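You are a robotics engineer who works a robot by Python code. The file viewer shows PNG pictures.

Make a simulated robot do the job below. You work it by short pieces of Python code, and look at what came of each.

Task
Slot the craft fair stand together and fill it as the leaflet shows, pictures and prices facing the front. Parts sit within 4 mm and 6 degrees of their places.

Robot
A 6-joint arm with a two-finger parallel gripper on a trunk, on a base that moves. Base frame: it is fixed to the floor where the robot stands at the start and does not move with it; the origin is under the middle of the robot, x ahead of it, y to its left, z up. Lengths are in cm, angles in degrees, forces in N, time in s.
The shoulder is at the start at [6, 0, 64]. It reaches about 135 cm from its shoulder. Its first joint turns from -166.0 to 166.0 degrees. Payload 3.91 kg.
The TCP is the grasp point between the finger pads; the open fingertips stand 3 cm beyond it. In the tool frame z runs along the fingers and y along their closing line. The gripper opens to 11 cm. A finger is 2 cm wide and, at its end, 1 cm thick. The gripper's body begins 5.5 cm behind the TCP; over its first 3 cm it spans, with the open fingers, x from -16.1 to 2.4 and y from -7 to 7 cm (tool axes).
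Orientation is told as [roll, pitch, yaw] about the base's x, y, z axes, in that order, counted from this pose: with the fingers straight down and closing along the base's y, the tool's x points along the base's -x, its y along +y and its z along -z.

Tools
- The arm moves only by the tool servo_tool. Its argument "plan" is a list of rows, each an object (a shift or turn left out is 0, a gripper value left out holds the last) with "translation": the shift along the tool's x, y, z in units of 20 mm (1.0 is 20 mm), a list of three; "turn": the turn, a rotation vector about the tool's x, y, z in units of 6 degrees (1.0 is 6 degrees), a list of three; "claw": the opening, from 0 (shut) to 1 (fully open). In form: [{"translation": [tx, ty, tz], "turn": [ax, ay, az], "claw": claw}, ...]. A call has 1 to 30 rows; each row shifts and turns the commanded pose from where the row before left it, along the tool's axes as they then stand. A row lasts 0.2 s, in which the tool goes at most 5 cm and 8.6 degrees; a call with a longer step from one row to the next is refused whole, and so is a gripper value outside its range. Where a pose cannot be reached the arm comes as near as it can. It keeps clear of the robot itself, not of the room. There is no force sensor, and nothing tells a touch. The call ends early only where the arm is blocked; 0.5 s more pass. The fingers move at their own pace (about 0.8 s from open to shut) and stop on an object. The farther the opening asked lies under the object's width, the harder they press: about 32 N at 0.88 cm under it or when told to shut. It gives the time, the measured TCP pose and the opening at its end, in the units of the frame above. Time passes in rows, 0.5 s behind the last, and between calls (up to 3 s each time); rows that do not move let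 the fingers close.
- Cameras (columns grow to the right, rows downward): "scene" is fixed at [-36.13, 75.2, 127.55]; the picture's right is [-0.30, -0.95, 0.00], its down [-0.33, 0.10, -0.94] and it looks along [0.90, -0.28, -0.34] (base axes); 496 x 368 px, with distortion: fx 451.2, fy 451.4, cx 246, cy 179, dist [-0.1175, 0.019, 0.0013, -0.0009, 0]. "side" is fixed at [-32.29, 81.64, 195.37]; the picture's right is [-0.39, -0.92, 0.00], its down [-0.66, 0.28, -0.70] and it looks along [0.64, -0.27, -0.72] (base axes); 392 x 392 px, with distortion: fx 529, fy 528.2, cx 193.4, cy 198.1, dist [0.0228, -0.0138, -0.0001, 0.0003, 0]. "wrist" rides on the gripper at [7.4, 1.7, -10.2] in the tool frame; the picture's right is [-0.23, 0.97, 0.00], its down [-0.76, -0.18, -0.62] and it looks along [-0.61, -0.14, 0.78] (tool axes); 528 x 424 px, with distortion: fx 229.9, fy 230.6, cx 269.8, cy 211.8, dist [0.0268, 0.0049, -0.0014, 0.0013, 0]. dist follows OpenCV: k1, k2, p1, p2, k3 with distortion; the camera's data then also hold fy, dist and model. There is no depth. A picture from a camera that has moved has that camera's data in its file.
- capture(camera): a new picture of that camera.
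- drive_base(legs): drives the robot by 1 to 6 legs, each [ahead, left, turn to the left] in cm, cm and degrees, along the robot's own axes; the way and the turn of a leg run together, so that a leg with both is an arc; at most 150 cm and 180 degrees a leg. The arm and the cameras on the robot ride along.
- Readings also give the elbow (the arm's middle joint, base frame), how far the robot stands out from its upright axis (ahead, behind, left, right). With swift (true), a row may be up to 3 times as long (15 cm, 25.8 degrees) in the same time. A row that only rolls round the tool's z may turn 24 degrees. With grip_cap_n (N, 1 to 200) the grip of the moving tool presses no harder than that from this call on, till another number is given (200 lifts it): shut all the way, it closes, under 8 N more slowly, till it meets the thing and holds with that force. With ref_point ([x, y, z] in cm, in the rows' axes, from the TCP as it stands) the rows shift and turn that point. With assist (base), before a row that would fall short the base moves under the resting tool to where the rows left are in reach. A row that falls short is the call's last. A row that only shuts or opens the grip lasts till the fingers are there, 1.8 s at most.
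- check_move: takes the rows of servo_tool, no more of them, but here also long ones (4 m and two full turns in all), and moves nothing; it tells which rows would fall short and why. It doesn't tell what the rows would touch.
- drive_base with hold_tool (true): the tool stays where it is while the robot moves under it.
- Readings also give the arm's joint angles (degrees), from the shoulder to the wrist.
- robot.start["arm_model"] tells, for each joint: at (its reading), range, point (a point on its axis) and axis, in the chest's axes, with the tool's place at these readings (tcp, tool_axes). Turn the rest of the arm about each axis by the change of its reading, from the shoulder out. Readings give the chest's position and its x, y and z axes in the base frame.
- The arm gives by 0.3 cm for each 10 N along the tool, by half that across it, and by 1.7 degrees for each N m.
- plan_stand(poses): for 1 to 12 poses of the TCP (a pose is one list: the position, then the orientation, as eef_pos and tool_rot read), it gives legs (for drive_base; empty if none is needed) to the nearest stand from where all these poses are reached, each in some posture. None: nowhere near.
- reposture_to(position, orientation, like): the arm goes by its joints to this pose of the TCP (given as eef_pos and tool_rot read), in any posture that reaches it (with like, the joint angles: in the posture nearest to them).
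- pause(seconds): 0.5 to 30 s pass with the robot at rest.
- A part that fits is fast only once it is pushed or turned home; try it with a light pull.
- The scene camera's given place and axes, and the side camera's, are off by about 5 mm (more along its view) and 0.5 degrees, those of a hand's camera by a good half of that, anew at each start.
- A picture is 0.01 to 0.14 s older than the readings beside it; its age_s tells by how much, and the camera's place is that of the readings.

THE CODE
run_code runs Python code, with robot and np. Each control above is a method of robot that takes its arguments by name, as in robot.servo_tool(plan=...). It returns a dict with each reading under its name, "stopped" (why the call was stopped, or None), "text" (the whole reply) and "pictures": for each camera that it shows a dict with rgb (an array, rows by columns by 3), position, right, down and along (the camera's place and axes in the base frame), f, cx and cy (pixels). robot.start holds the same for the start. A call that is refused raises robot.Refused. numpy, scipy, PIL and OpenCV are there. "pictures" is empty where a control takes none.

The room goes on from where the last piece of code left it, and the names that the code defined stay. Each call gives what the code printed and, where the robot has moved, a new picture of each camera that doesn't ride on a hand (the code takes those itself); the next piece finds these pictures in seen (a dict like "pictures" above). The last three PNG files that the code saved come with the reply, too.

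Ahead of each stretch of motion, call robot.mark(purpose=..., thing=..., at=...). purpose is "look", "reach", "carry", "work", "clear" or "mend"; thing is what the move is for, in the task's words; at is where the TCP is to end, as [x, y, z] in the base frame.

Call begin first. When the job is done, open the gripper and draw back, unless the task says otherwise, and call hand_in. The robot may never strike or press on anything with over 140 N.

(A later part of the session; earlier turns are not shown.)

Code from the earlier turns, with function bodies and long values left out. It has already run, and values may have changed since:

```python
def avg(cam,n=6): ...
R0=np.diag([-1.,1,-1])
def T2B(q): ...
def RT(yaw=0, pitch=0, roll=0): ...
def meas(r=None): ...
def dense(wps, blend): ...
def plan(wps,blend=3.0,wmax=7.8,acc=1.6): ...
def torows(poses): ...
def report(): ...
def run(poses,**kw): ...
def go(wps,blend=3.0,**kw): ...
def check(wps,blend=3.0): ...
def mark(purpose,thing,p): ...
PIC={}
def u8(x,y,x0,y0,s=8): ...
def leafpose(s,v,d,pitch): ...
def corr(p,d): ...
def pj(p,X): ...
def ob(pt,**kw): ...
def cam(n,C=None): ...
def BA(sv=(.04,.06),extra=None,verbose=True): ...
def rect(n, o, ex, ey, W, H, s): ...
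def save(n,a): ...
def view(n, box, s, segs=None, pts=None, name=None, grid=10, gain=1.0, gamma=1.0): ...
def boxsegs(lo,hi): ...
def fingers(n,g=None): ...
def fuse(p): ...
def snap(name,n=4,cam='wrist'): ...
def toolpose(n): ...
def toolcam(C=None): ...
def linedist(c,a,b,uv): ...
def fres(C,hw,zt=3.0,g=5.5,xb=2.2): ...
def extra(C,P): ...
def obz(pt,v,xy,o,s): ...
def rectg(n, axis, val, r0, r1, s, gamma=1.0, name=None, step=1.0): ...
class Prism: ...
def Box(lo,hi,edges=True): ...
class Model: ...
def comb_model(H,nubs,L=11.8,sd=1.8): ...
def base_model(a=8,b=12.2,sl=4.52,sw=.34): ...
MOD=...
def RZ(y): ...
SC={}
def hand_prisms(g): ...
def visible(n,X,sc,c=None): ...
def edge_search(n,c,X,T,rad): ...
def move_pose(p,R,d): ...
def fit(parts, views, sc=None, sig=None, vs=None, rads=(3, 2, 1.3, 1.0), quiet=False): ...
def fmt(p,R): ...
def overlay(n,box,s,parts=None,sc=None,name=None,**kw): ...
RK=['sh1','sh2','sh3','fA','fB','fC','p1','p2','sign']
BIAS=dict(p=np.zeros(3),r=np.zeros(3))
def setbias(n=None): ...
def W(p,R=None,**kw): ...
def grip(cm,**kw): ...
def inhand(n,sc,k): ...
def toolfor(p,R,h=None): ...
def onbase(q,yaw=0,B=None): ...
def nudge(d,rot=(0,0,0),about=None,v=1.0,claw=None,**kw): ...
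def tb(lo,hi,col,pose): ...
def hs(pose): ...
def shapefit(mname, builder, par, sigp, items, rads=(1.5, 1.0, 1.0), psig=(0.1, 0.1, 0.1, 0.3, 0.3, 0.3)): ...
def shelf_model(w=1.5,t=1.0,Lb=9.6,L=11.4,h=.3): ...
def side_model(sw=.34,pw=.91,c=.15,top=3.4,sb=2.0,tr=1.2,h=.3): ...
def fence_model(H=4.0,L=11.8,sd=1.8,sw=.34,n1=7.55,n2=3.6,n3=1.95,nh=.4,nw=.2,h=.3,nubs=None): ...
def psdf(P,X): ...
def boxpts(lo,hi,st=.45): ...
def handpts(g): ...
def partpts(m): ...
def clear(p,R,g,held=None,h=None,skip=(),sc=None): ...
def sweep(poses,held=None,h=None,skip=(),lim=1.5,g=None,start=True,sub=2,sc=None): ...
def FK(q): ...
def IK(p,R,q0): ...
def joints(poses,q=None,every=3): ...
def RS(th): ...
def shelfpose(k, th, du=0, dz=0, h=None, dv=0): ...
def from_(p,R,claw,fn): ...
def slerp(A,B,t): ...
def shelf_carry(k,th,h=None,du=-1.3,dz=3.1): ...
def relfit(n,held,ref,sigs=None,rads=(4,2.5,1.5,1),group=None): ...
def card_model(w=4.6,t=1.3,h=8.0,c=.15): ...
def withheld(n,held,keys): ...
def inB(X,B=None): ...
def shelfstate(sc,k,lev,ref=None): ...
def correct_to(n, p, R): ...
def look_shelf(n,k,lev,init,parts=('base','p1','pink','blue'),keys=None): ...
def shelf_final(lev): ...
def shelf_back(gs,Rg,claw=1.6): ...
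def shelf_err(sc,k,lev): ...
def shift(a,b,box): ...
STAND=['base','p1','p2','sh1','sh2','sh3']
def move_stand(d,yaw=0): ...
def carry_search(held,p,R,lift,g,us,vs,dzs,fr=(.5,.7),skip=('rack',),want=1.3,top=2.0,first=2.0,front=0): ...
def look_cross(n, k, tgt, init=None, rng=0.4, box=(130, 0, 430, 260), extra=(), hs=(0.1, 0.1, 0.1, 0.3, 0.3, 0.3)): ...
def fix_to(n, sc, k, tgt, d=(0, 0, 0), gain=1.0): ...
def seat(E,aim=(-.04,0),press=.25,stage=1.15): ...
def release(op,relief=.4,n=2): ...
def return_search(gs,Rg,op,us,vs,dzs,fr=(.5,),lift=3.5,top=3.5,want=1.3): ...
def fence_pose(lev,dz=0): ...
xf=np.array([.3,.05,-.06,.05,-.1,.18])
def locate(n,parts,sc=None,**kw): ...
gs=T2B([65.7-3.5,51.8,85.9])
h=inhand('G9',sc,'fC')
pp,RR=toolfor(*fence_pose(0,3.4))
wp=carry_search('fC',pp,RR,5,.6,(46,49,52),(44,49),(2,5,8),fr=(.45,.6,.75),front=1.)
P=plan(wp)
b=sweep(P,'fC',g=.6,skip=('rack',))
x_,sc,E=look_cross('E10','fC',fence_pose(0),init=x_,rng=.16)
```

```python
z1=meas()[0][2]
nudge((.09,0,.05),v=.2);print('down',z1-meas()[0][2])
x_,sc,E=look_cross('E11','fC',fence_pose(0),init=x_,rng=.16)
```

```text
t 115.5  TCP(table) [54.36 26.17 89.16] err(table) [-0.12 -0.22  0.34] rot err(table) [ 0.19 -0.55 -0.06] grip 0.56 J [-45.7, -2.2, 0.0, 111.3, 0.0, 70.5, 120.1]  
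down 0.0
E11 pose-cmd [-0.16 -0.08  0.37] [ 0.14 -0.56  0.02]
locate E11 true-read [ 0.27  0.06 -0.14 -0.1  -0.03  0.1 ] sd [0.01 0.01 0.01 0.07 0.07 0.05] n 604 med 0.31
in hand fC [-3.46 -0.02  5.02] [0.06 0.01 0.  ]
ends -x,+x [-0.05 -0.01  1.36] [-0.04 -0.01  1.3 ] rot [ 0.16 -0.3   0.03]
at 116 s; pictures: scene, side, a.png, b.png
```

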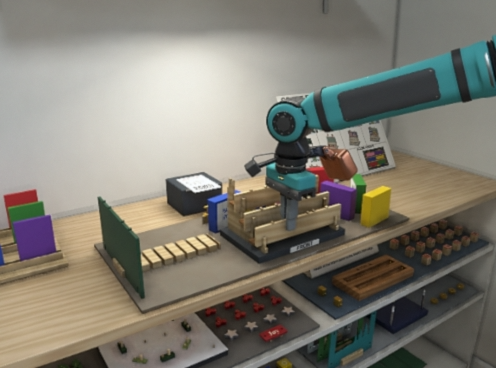

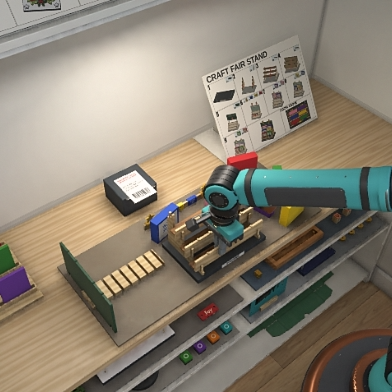

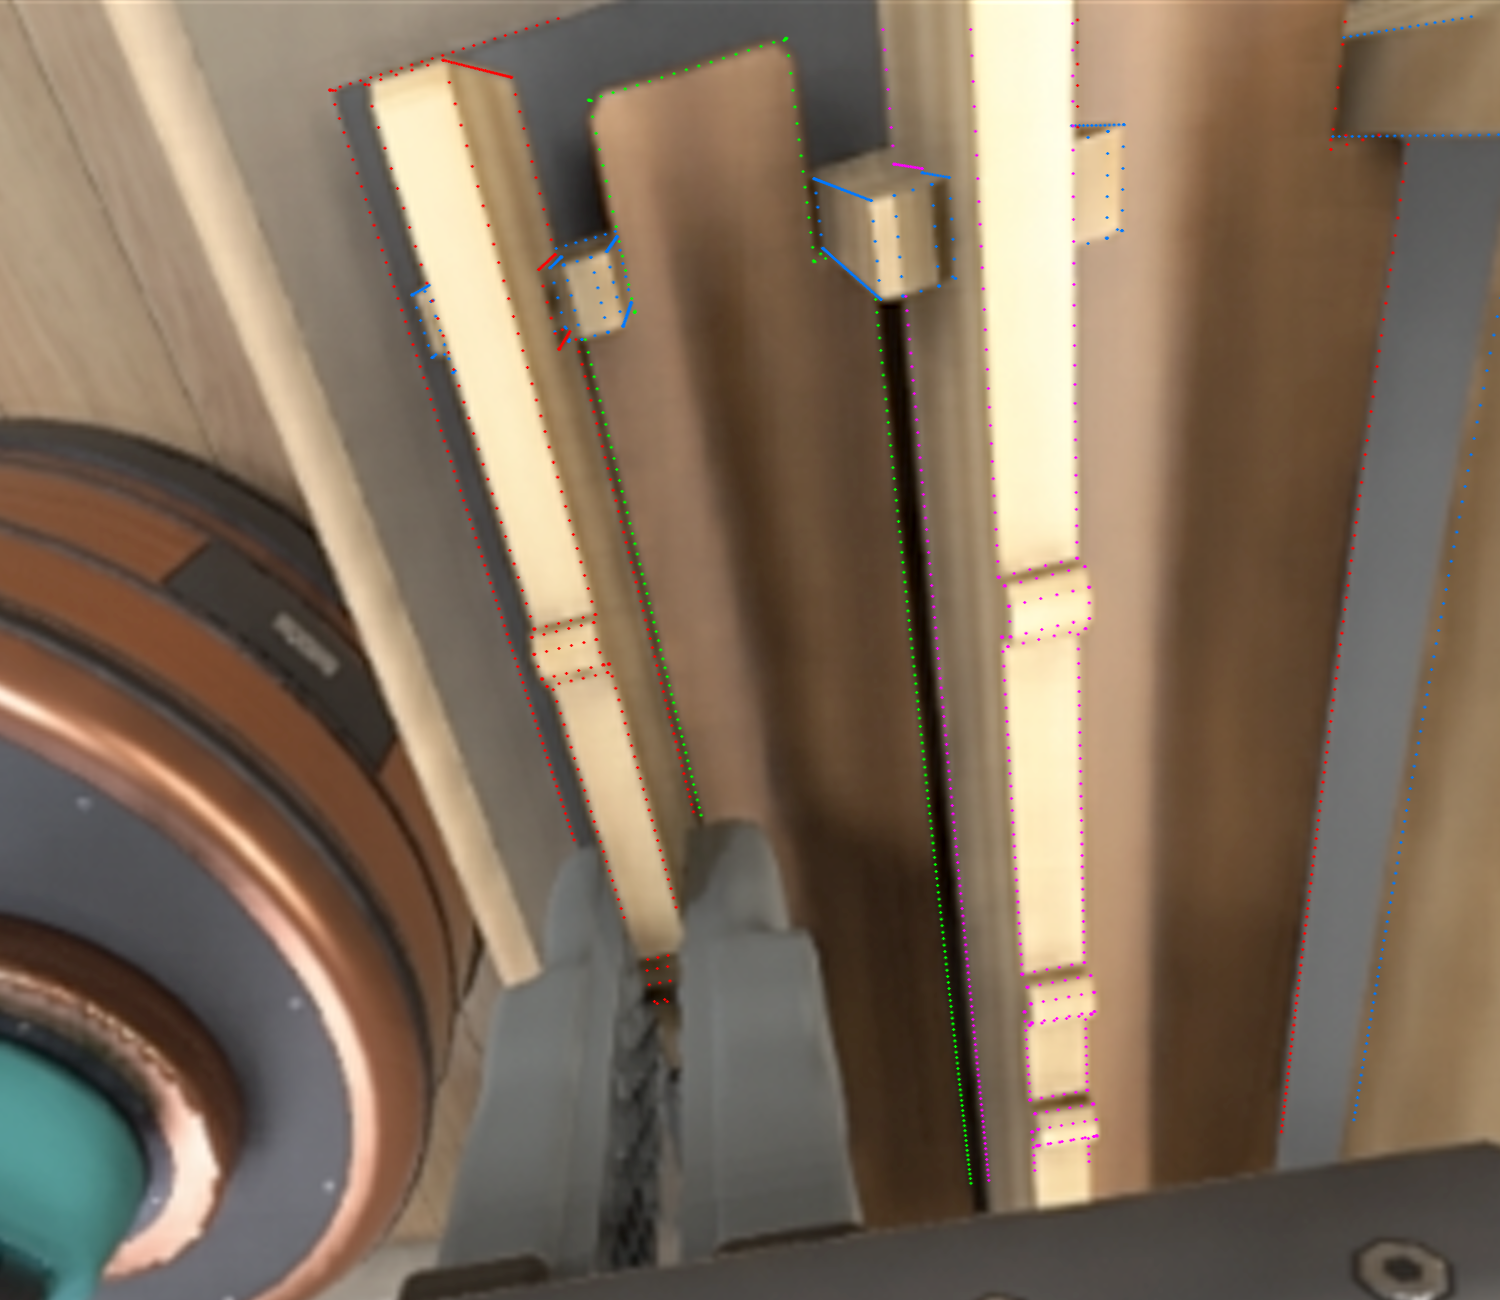

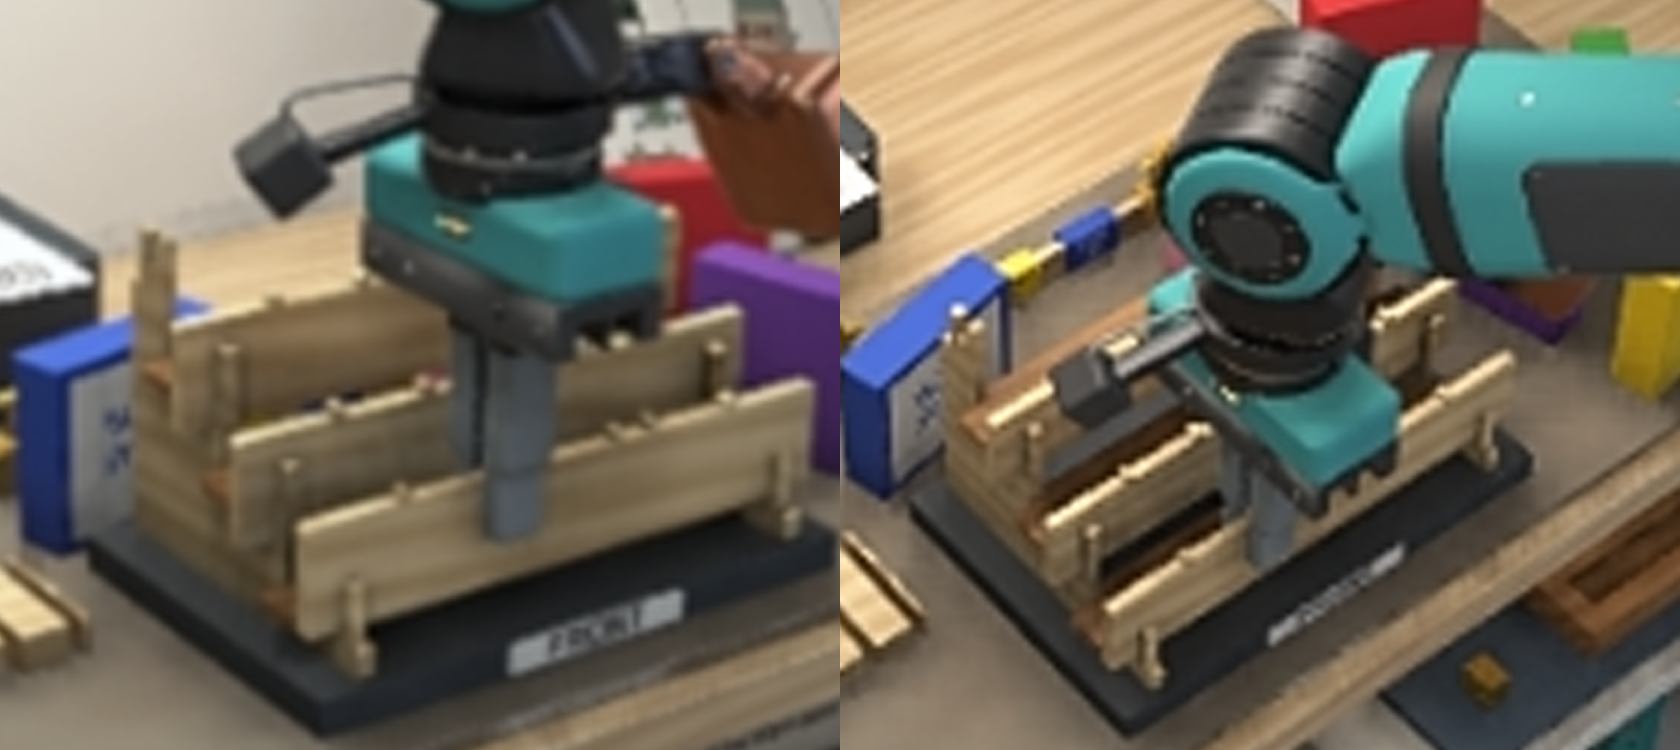

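```python
z1=meas()[0][2]
nudge((0,0,-.4),v=.3);dz=z1-meas()[0][2];print('down',dz)
if dz>.25:
    nudge((0,0,-(1.33-dz)-.15),v=.5);print('down',z1-meas()[0][2])
x_,sc,E=look_cross('E12','fC',fence_pose(0),init=x_,rng=.16)
```

```text
t 116.3  TCP(table) [54.41 26.29 88.73] err(table) [-0.06 -0.1   0.31] rot err(table) [ 0.29 -0.55 -0.16] grip 0.56 J [-45.6, -2.0, 0.0, 111.7, 0.1, 69.9, 120.0]  
down 0.4299999999999926
t 117.1  TCP(table) [54.3  26.29 87.91] err(table) [-0.18 -0.1   0.54] rot err(table) [ 0.19 -0.55 -0.06] grip 0.56 J [-45.6, -1.8, 0.0, 112.3, 0.0, 69.2, 120.0]  
down 1.25
E12 pose-cmd [-0.18 -0.08  0.53] [ 0.15 -0.56 -0.02]
locate E12 true-read [ 0.36  0.06 -0.15 -0.16  0.07  0.12] sd [0.01 0.01 0.01 0.07 0.07 0.06] n 544 med 0.39
in hand fC [-3.46 -0.01  5.02] [ 0.14 -0.   -0.02]
ends -x,+x [ 0.02 -0.02  0.05] [ 0.02 -0.02  0.02] rot [ 0.09 -0.29  0.  ]
at 117 s; pictures: scene, side, a.png, b.png
```

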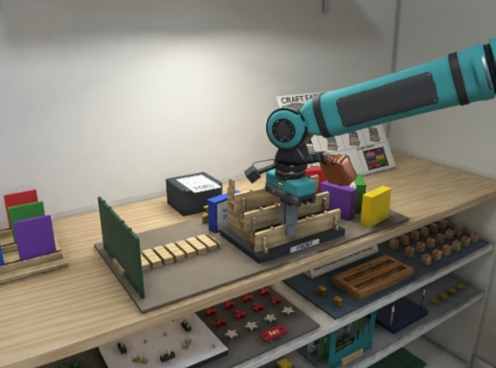

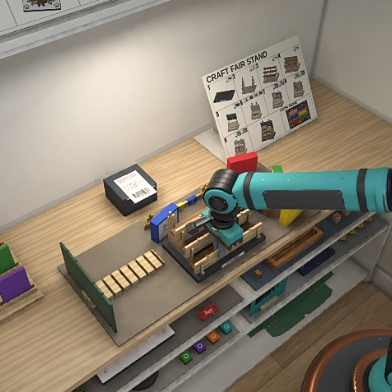

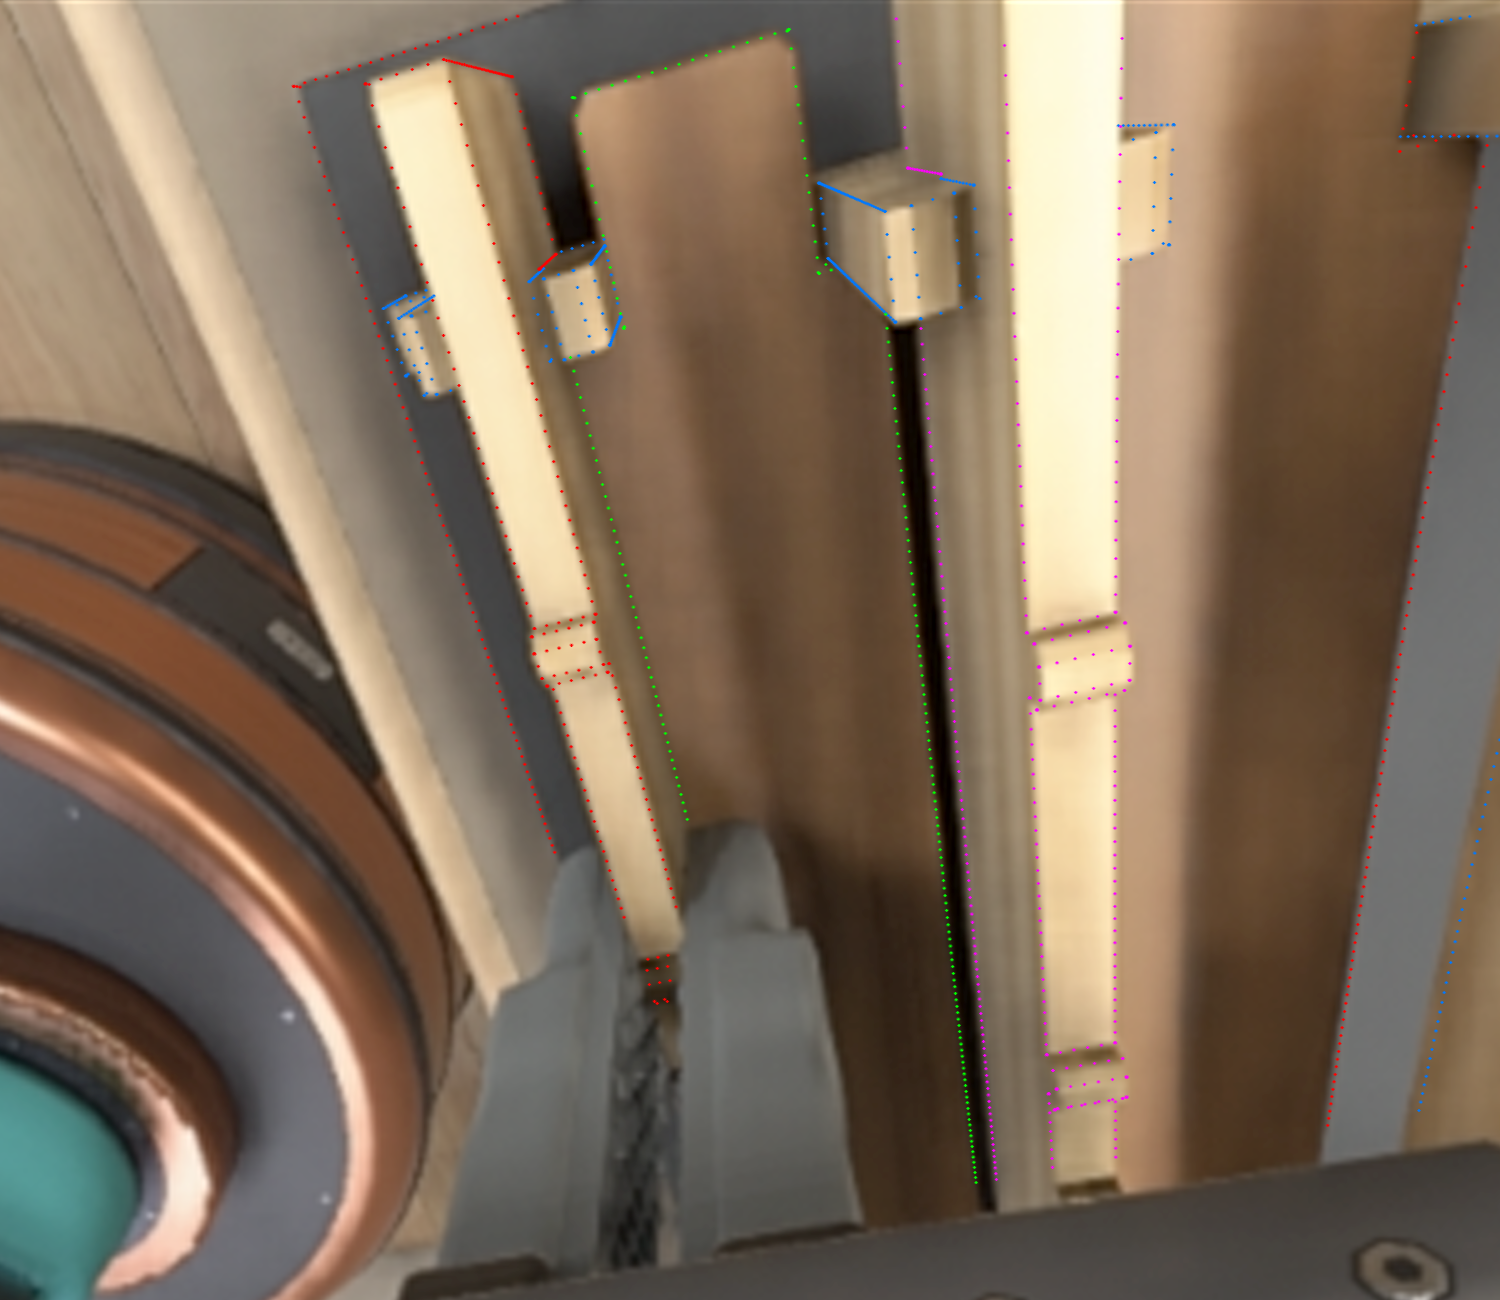

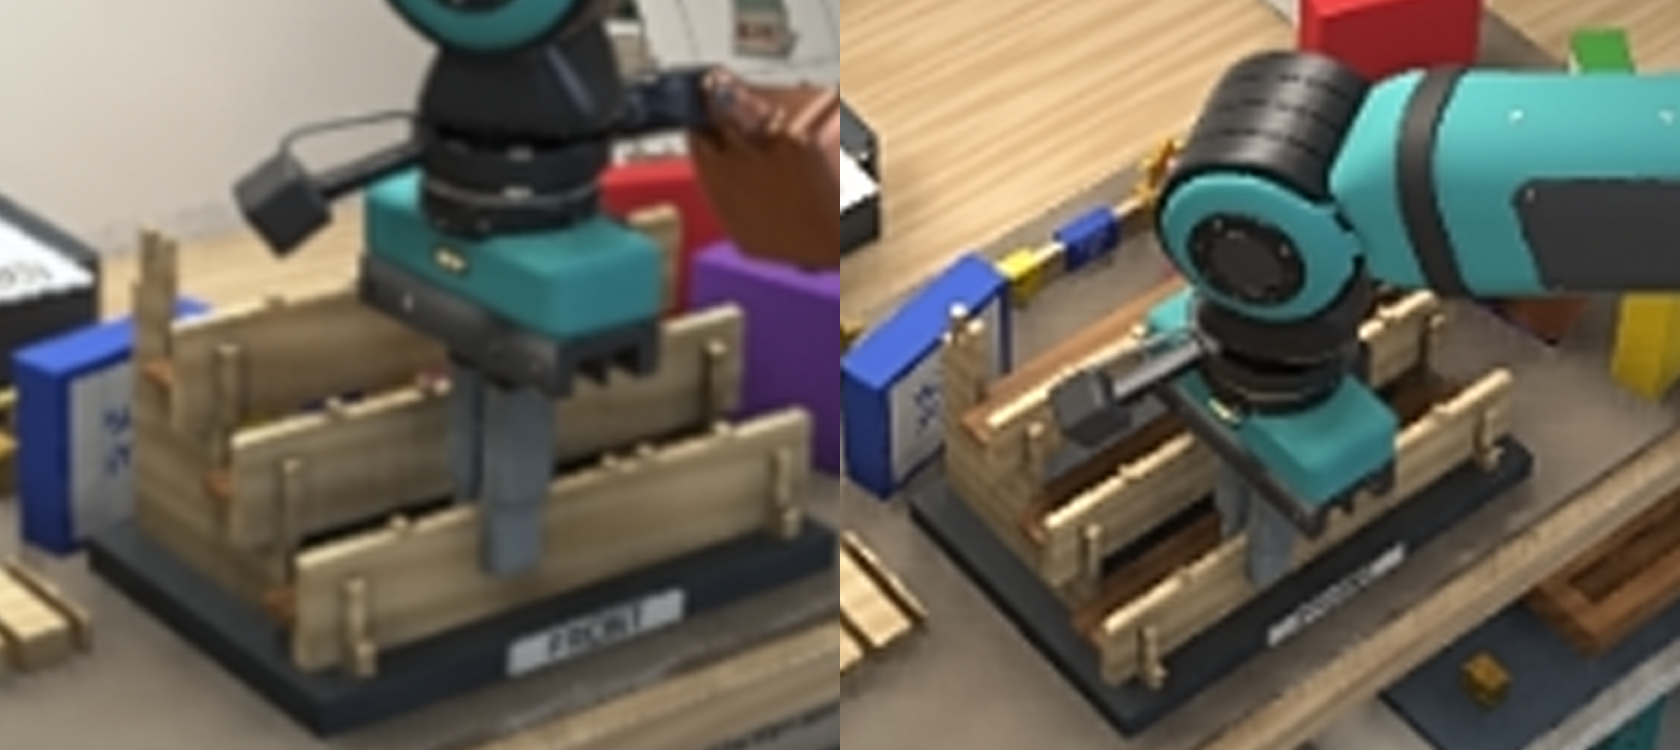

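```python
mark('clear','third fence',meas()[0]+[0,0,3.5])
release(1.5,.25);SC['fC'][1:]=fence_pose(0);STAND.append('fC')
MOD['sign']=fence_model(12.0,11.77,1.65,.33,0,0,0,.35,.24,.305,nubs=(7.95,4.03,-4.03,-7.95))
BIAS['p']=T2B([-.17,-.08,.3]);BIAS['r']=T2B(np.radians([.1,-.15,0]))
gs=T2B([65.68-3.3,59.5,92.5]);wp=return_search(gs,RT(0),2.0,(55,58),(40,46),(4,6),fr=(.55,),top=4.2);P=plan(wp);sweep(P)
mark('reach','sign',gs)
run(P);grip(0)
snap('G10');sc={k:list(v) for k,v in SC.items()}
fit(['sign'],['G10'],sc=sc,sig={k:[.15,.15,.08,.4,.1,.3] for k in RK},rads=(4,2.5,1.5,1))
h=inhand('G10',sc,'sign');HELD=(np.array([h[0][0],-.03,h[0][2]]),R0.copy())
overlay('G10',(130,0,430,260),5,sc=sc,parts=['sign'],name='a.png',grid=0,gamma=.7)
BIAS['p']=T2B([.2,-.05,.1]);BIAS['r']=T2B(np.radians([.05,-.25,.2]))
pp,RR=toolfor(*fence_pose(3,3.5))
wp=carry_search('sign',pp,RR,7,.6,(62,65),(46,52),(1,3),fr=(.3,.45,.6),front=0,top=1.5);P=plan(wp);b=sweep(P,'sign',g=.6,skip=('rack',));Q=joints(P)
```

```text
t 118.0  TCP(table) [54.33 26.27 87.87] err(table) [-0.14 -0.12  0.25] rot err(table) [0.29 0.05 0.05] grip 1.56 J [-45.4, -1.7, 0.0, 112.2, 0.5, 69.4, 119.7]  
best (0.64, -17, -42.5, 0.64) (58, 40, 6, 0.55)
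17 rows; nearest: tip-fC 0.09@0.5, tip-sign 0.58@14.5, fing-sign 0.59@16.5, tip-fB 1.23@3.5, fing-fC 1.44@0.5
t 122.1  TCP(table) [62.26 59.46 92.49] err(table) [-0.29 -0.12  0.29] rot err(table) [ 0.1  -0.05 -0.  ] grip 1.95 J [-63.0, 23.5, 0.0, 74.6, 0.0, 81.7, 47.3]  
t 122.7  TCP(table) [62.28 59.58 92.37] err(table) [-0.27  0.    0.17] rot err(table) [ 0.1  -0.05 -0.  ] grip 0.56 J [-63.0, 23.5, 0.0, 74.6, 0.1, 81.7, 47.3]  
G10 pose-cmd [-0.28 -0.02  0.22] [ 0.11 -0.02  0.02]
sign [65.66 59.52 80.84] [-0.06  0.11 -0.04] d [ 0.01 -0.01  0.06  0.33  0.01 -0.05] sd [0.02 0.05 0.03 0.18 0.09 0.15] {'G10': (207, 0.21)}
in hand sign [-3.42 -0.05 11.57] [-0.08 -0.02 -0.06]
best (1.3, -16, 1.85) (62, 46, 3, 0.6)
16 rows; nearest: part-p2 0.43@16, part-p1 0.43@16, part-table 0.72@0.5
J min [-63.   7.   0.  67.   0.  82.  47.] max [-40.  24.   0.  82.   0.  95. 115.] step [3. 2. 0. 3. 0. 3. 7.] end [-40.   7.   0.  82.   0.  91. 115.]
at 123 s; pictures: scene, side, a.png
```

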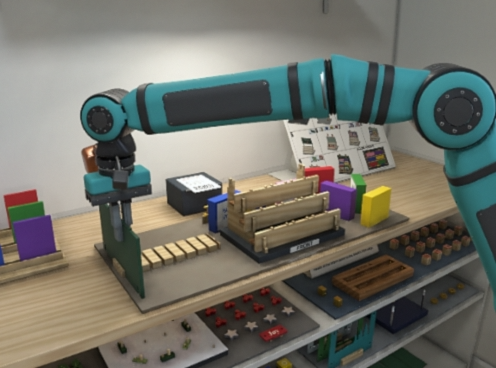

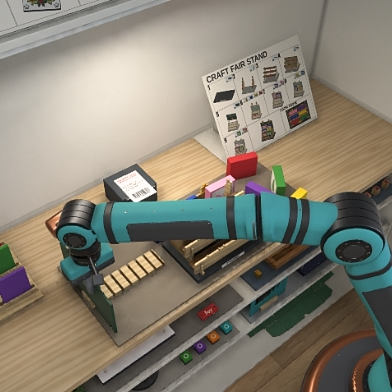

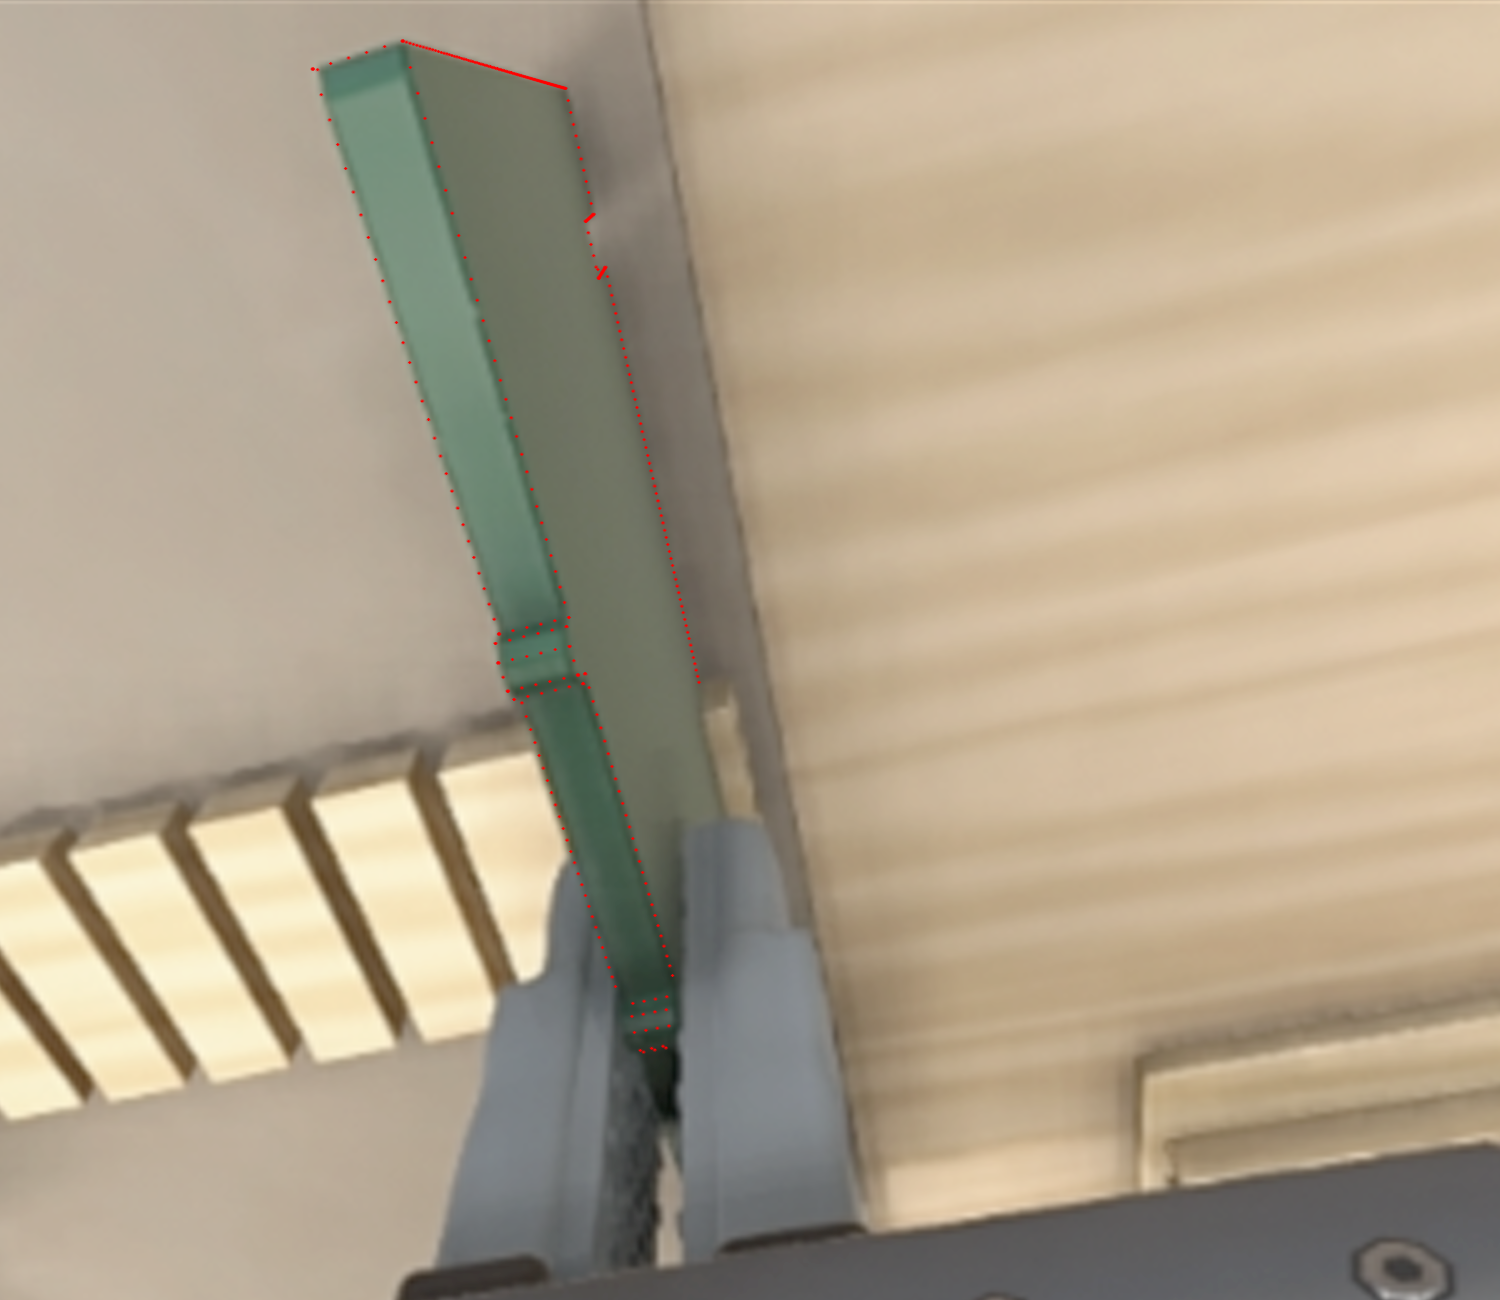

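```python
mark('carry','sign',toolfor(*fence_pose(3))[0])
run(P)
x_,sc,E=look_cross('E13','sign',fence_pose(3),init=[.28,.05,-.05,0,-.05,.12],rng=.24,hs=(.1,.1,.1,.4,.3,.3))
if np.abs(E[:,:2]).max()<.6 and E[:,2].min()>3.05:
    pc,Rc=fix_to('E13',sc,'sign',fence_pose(3),(0,0,1.9))
    go([dict(p=pc+[0,0,1.3],R=Rc,v=.5,b=.1),dict(p=pc,v=.6)])
    x_,sc,E=look_cross('E14','sign',fence_pose(3),init=x_,rng=.16)
```

```text
t 126.5  TCP(table) [ 66.37  26.24 106.69] err(table) [-0.11 -0.15  0.03] rot err(table) [ 0.25 -0.35  0.26] grip 0.57 J [-40.5, 6.7, 0.0, 82.8, 0.1, 90.2, 114.7]  
E13 pose-cmd [-0.14 -0.13  0.04] [ 0.23 -0.32  0.31]
locate E13 true-read [ 0.29  0.06 -0.06  0.02 -0.01  0.06] sd [0.03 0.03 0.04 0.07 0.08 0.04] n 1413 med 0.20
in hand sign [-3.42 -0.03 11.6 ] [ 0.02 -0.03 -0.  ]
ends -x,+x [-0.04  0.03  3.36] [0.02 0.03 3.3 ] rot [ 0.18 -0.1   0.17]
t 127.4  TCP(table) [ 66.24  26.18 105.35] err(table) [-0.28 -0.21  0.13] rot err(table) [ 0.03 -0.05 -0.07] grip 0.57 J [-40.5, 6.7, 0.0, 84.1, -0.1, 89.3, 115.3]  
E14 pose-cmd [-0.23 -0.14  0.15] [ 0.06 -0.07 -0.06]
locate E14 true-read [ 0.4   0.09 -0.12 -0.1   0.04  0.16] sd [0.03 0.02 0.03 0.07 0.08 0.04] n 1422 med 0.20
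in hand sign [-3.41 -0.02 11.6 ] [0.1  0.02 0.09]
ends -x,+x [-0.02 -0.03  1.94] [-0.08 -0.03  2.02] rot [-0.25  0.23 -0.19]
at 127 s; pictures: scene, side, a.png, b.png
```

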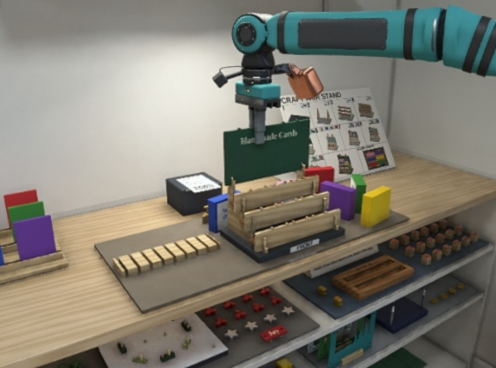

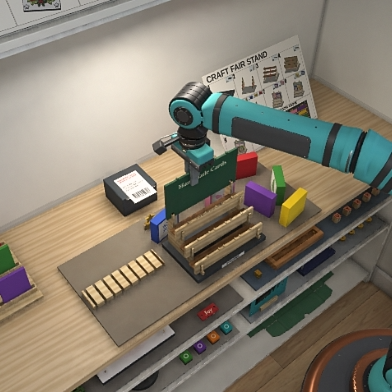

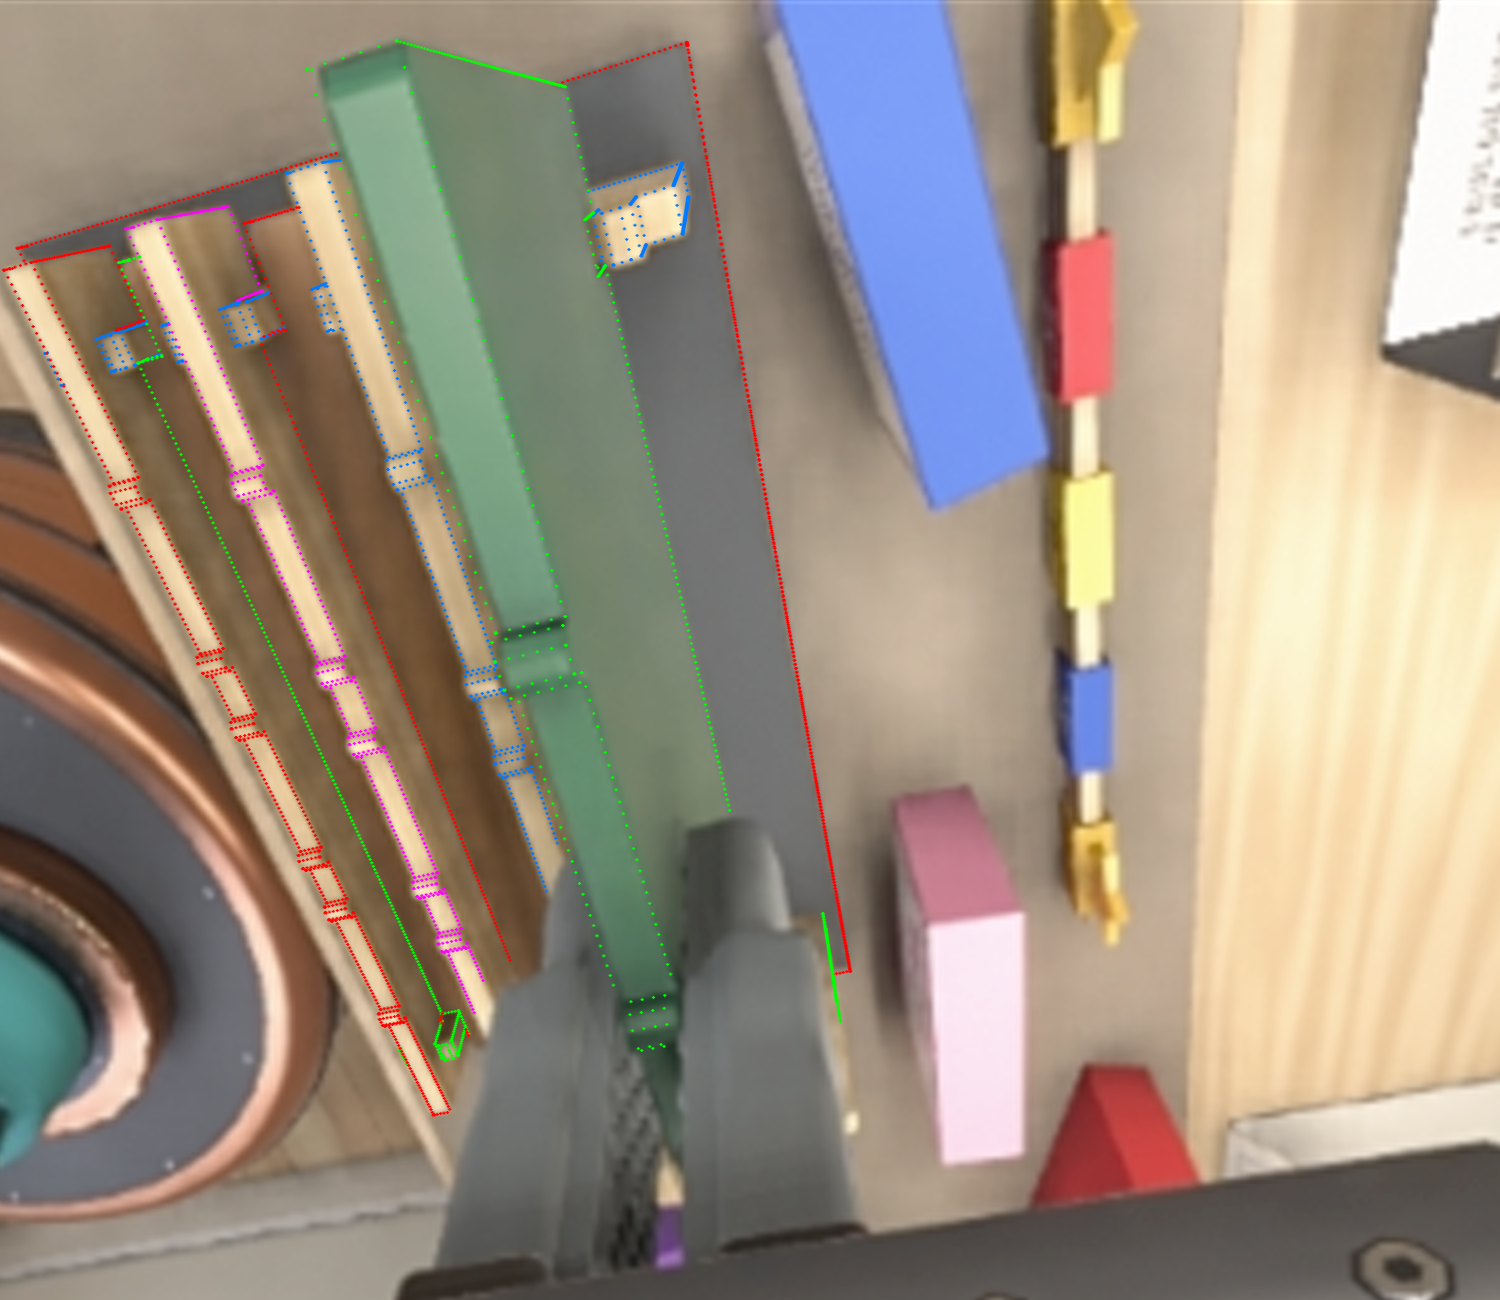

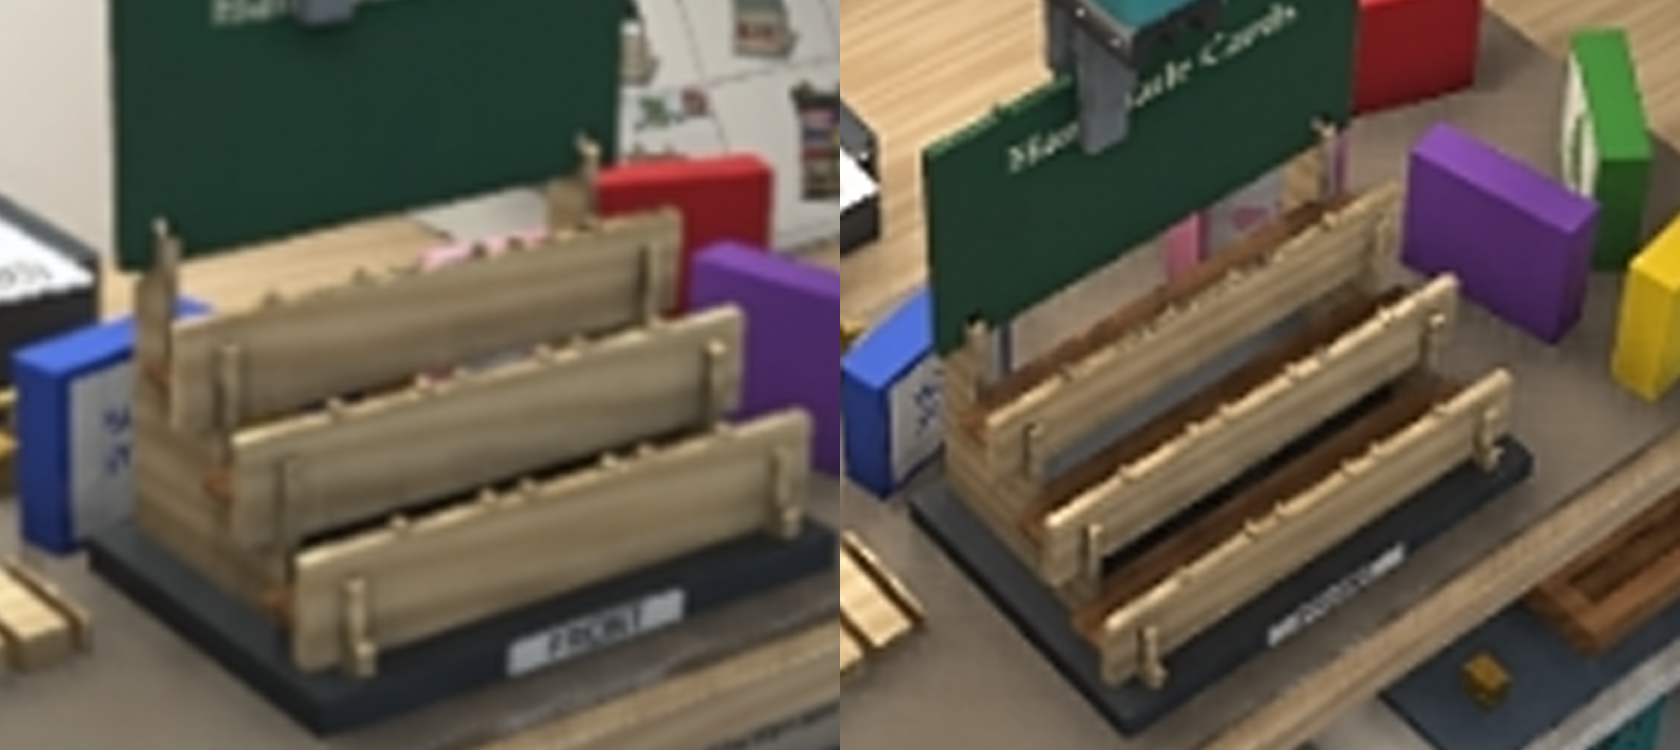

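```python
import inspect
mark('work','sign',toolfor(*fence_pose(3))[0])
ok=seat(E,aim=(0,0),press=.15,stage=1.0);print(ok)
x_,sc,E=look_cross('E15','sign',fence_pose(3),init=x_,rng=.16)
```

```text
t 128.6  TCP(table) [ 66.39  26.29 104.4 ] err(table) [-0.18 -0.14  0.16] rot err(table) [ 0.03 -0.25  0.23] grip 0.57 J [-40.5, 6.7, 0.0, 85.1, -0.2, 88.2, 115.2]  
asked 0.98 got 0.95
t 129.5  TCP(table) [ 66.3   26.28 103.51] err(table) [-0.28 -0.14  0.45] rot err(table) [ 0.32 -0.45  0.13] grip 0.57 J [-40.5, 6.5, 0.0, 86.4, 0.0, 86.8, 115.1]  
total 1.84 of 1.98
True
E15 pose-cmd [-0.29 -0.11  0.47] [ 0.38 -0.47  0.11]
locate E15 true-read [ 0.42 -0.01 -0.16 -0.03  0.12  0.07] sd [0.02 0.02 0.03 0.06 0.06 0.04] n 1430 med 0.22
in hand sign [-3.42 -0.02 11.6 ] [-0.04 -0.03  0.07]
ends -x,+x [0.05 0.   0.09] [0.   0.   0.06] rot [ 0.09  0.05 -0.13]
at 129 s; pictures: scene, side, a.png, b.png
```

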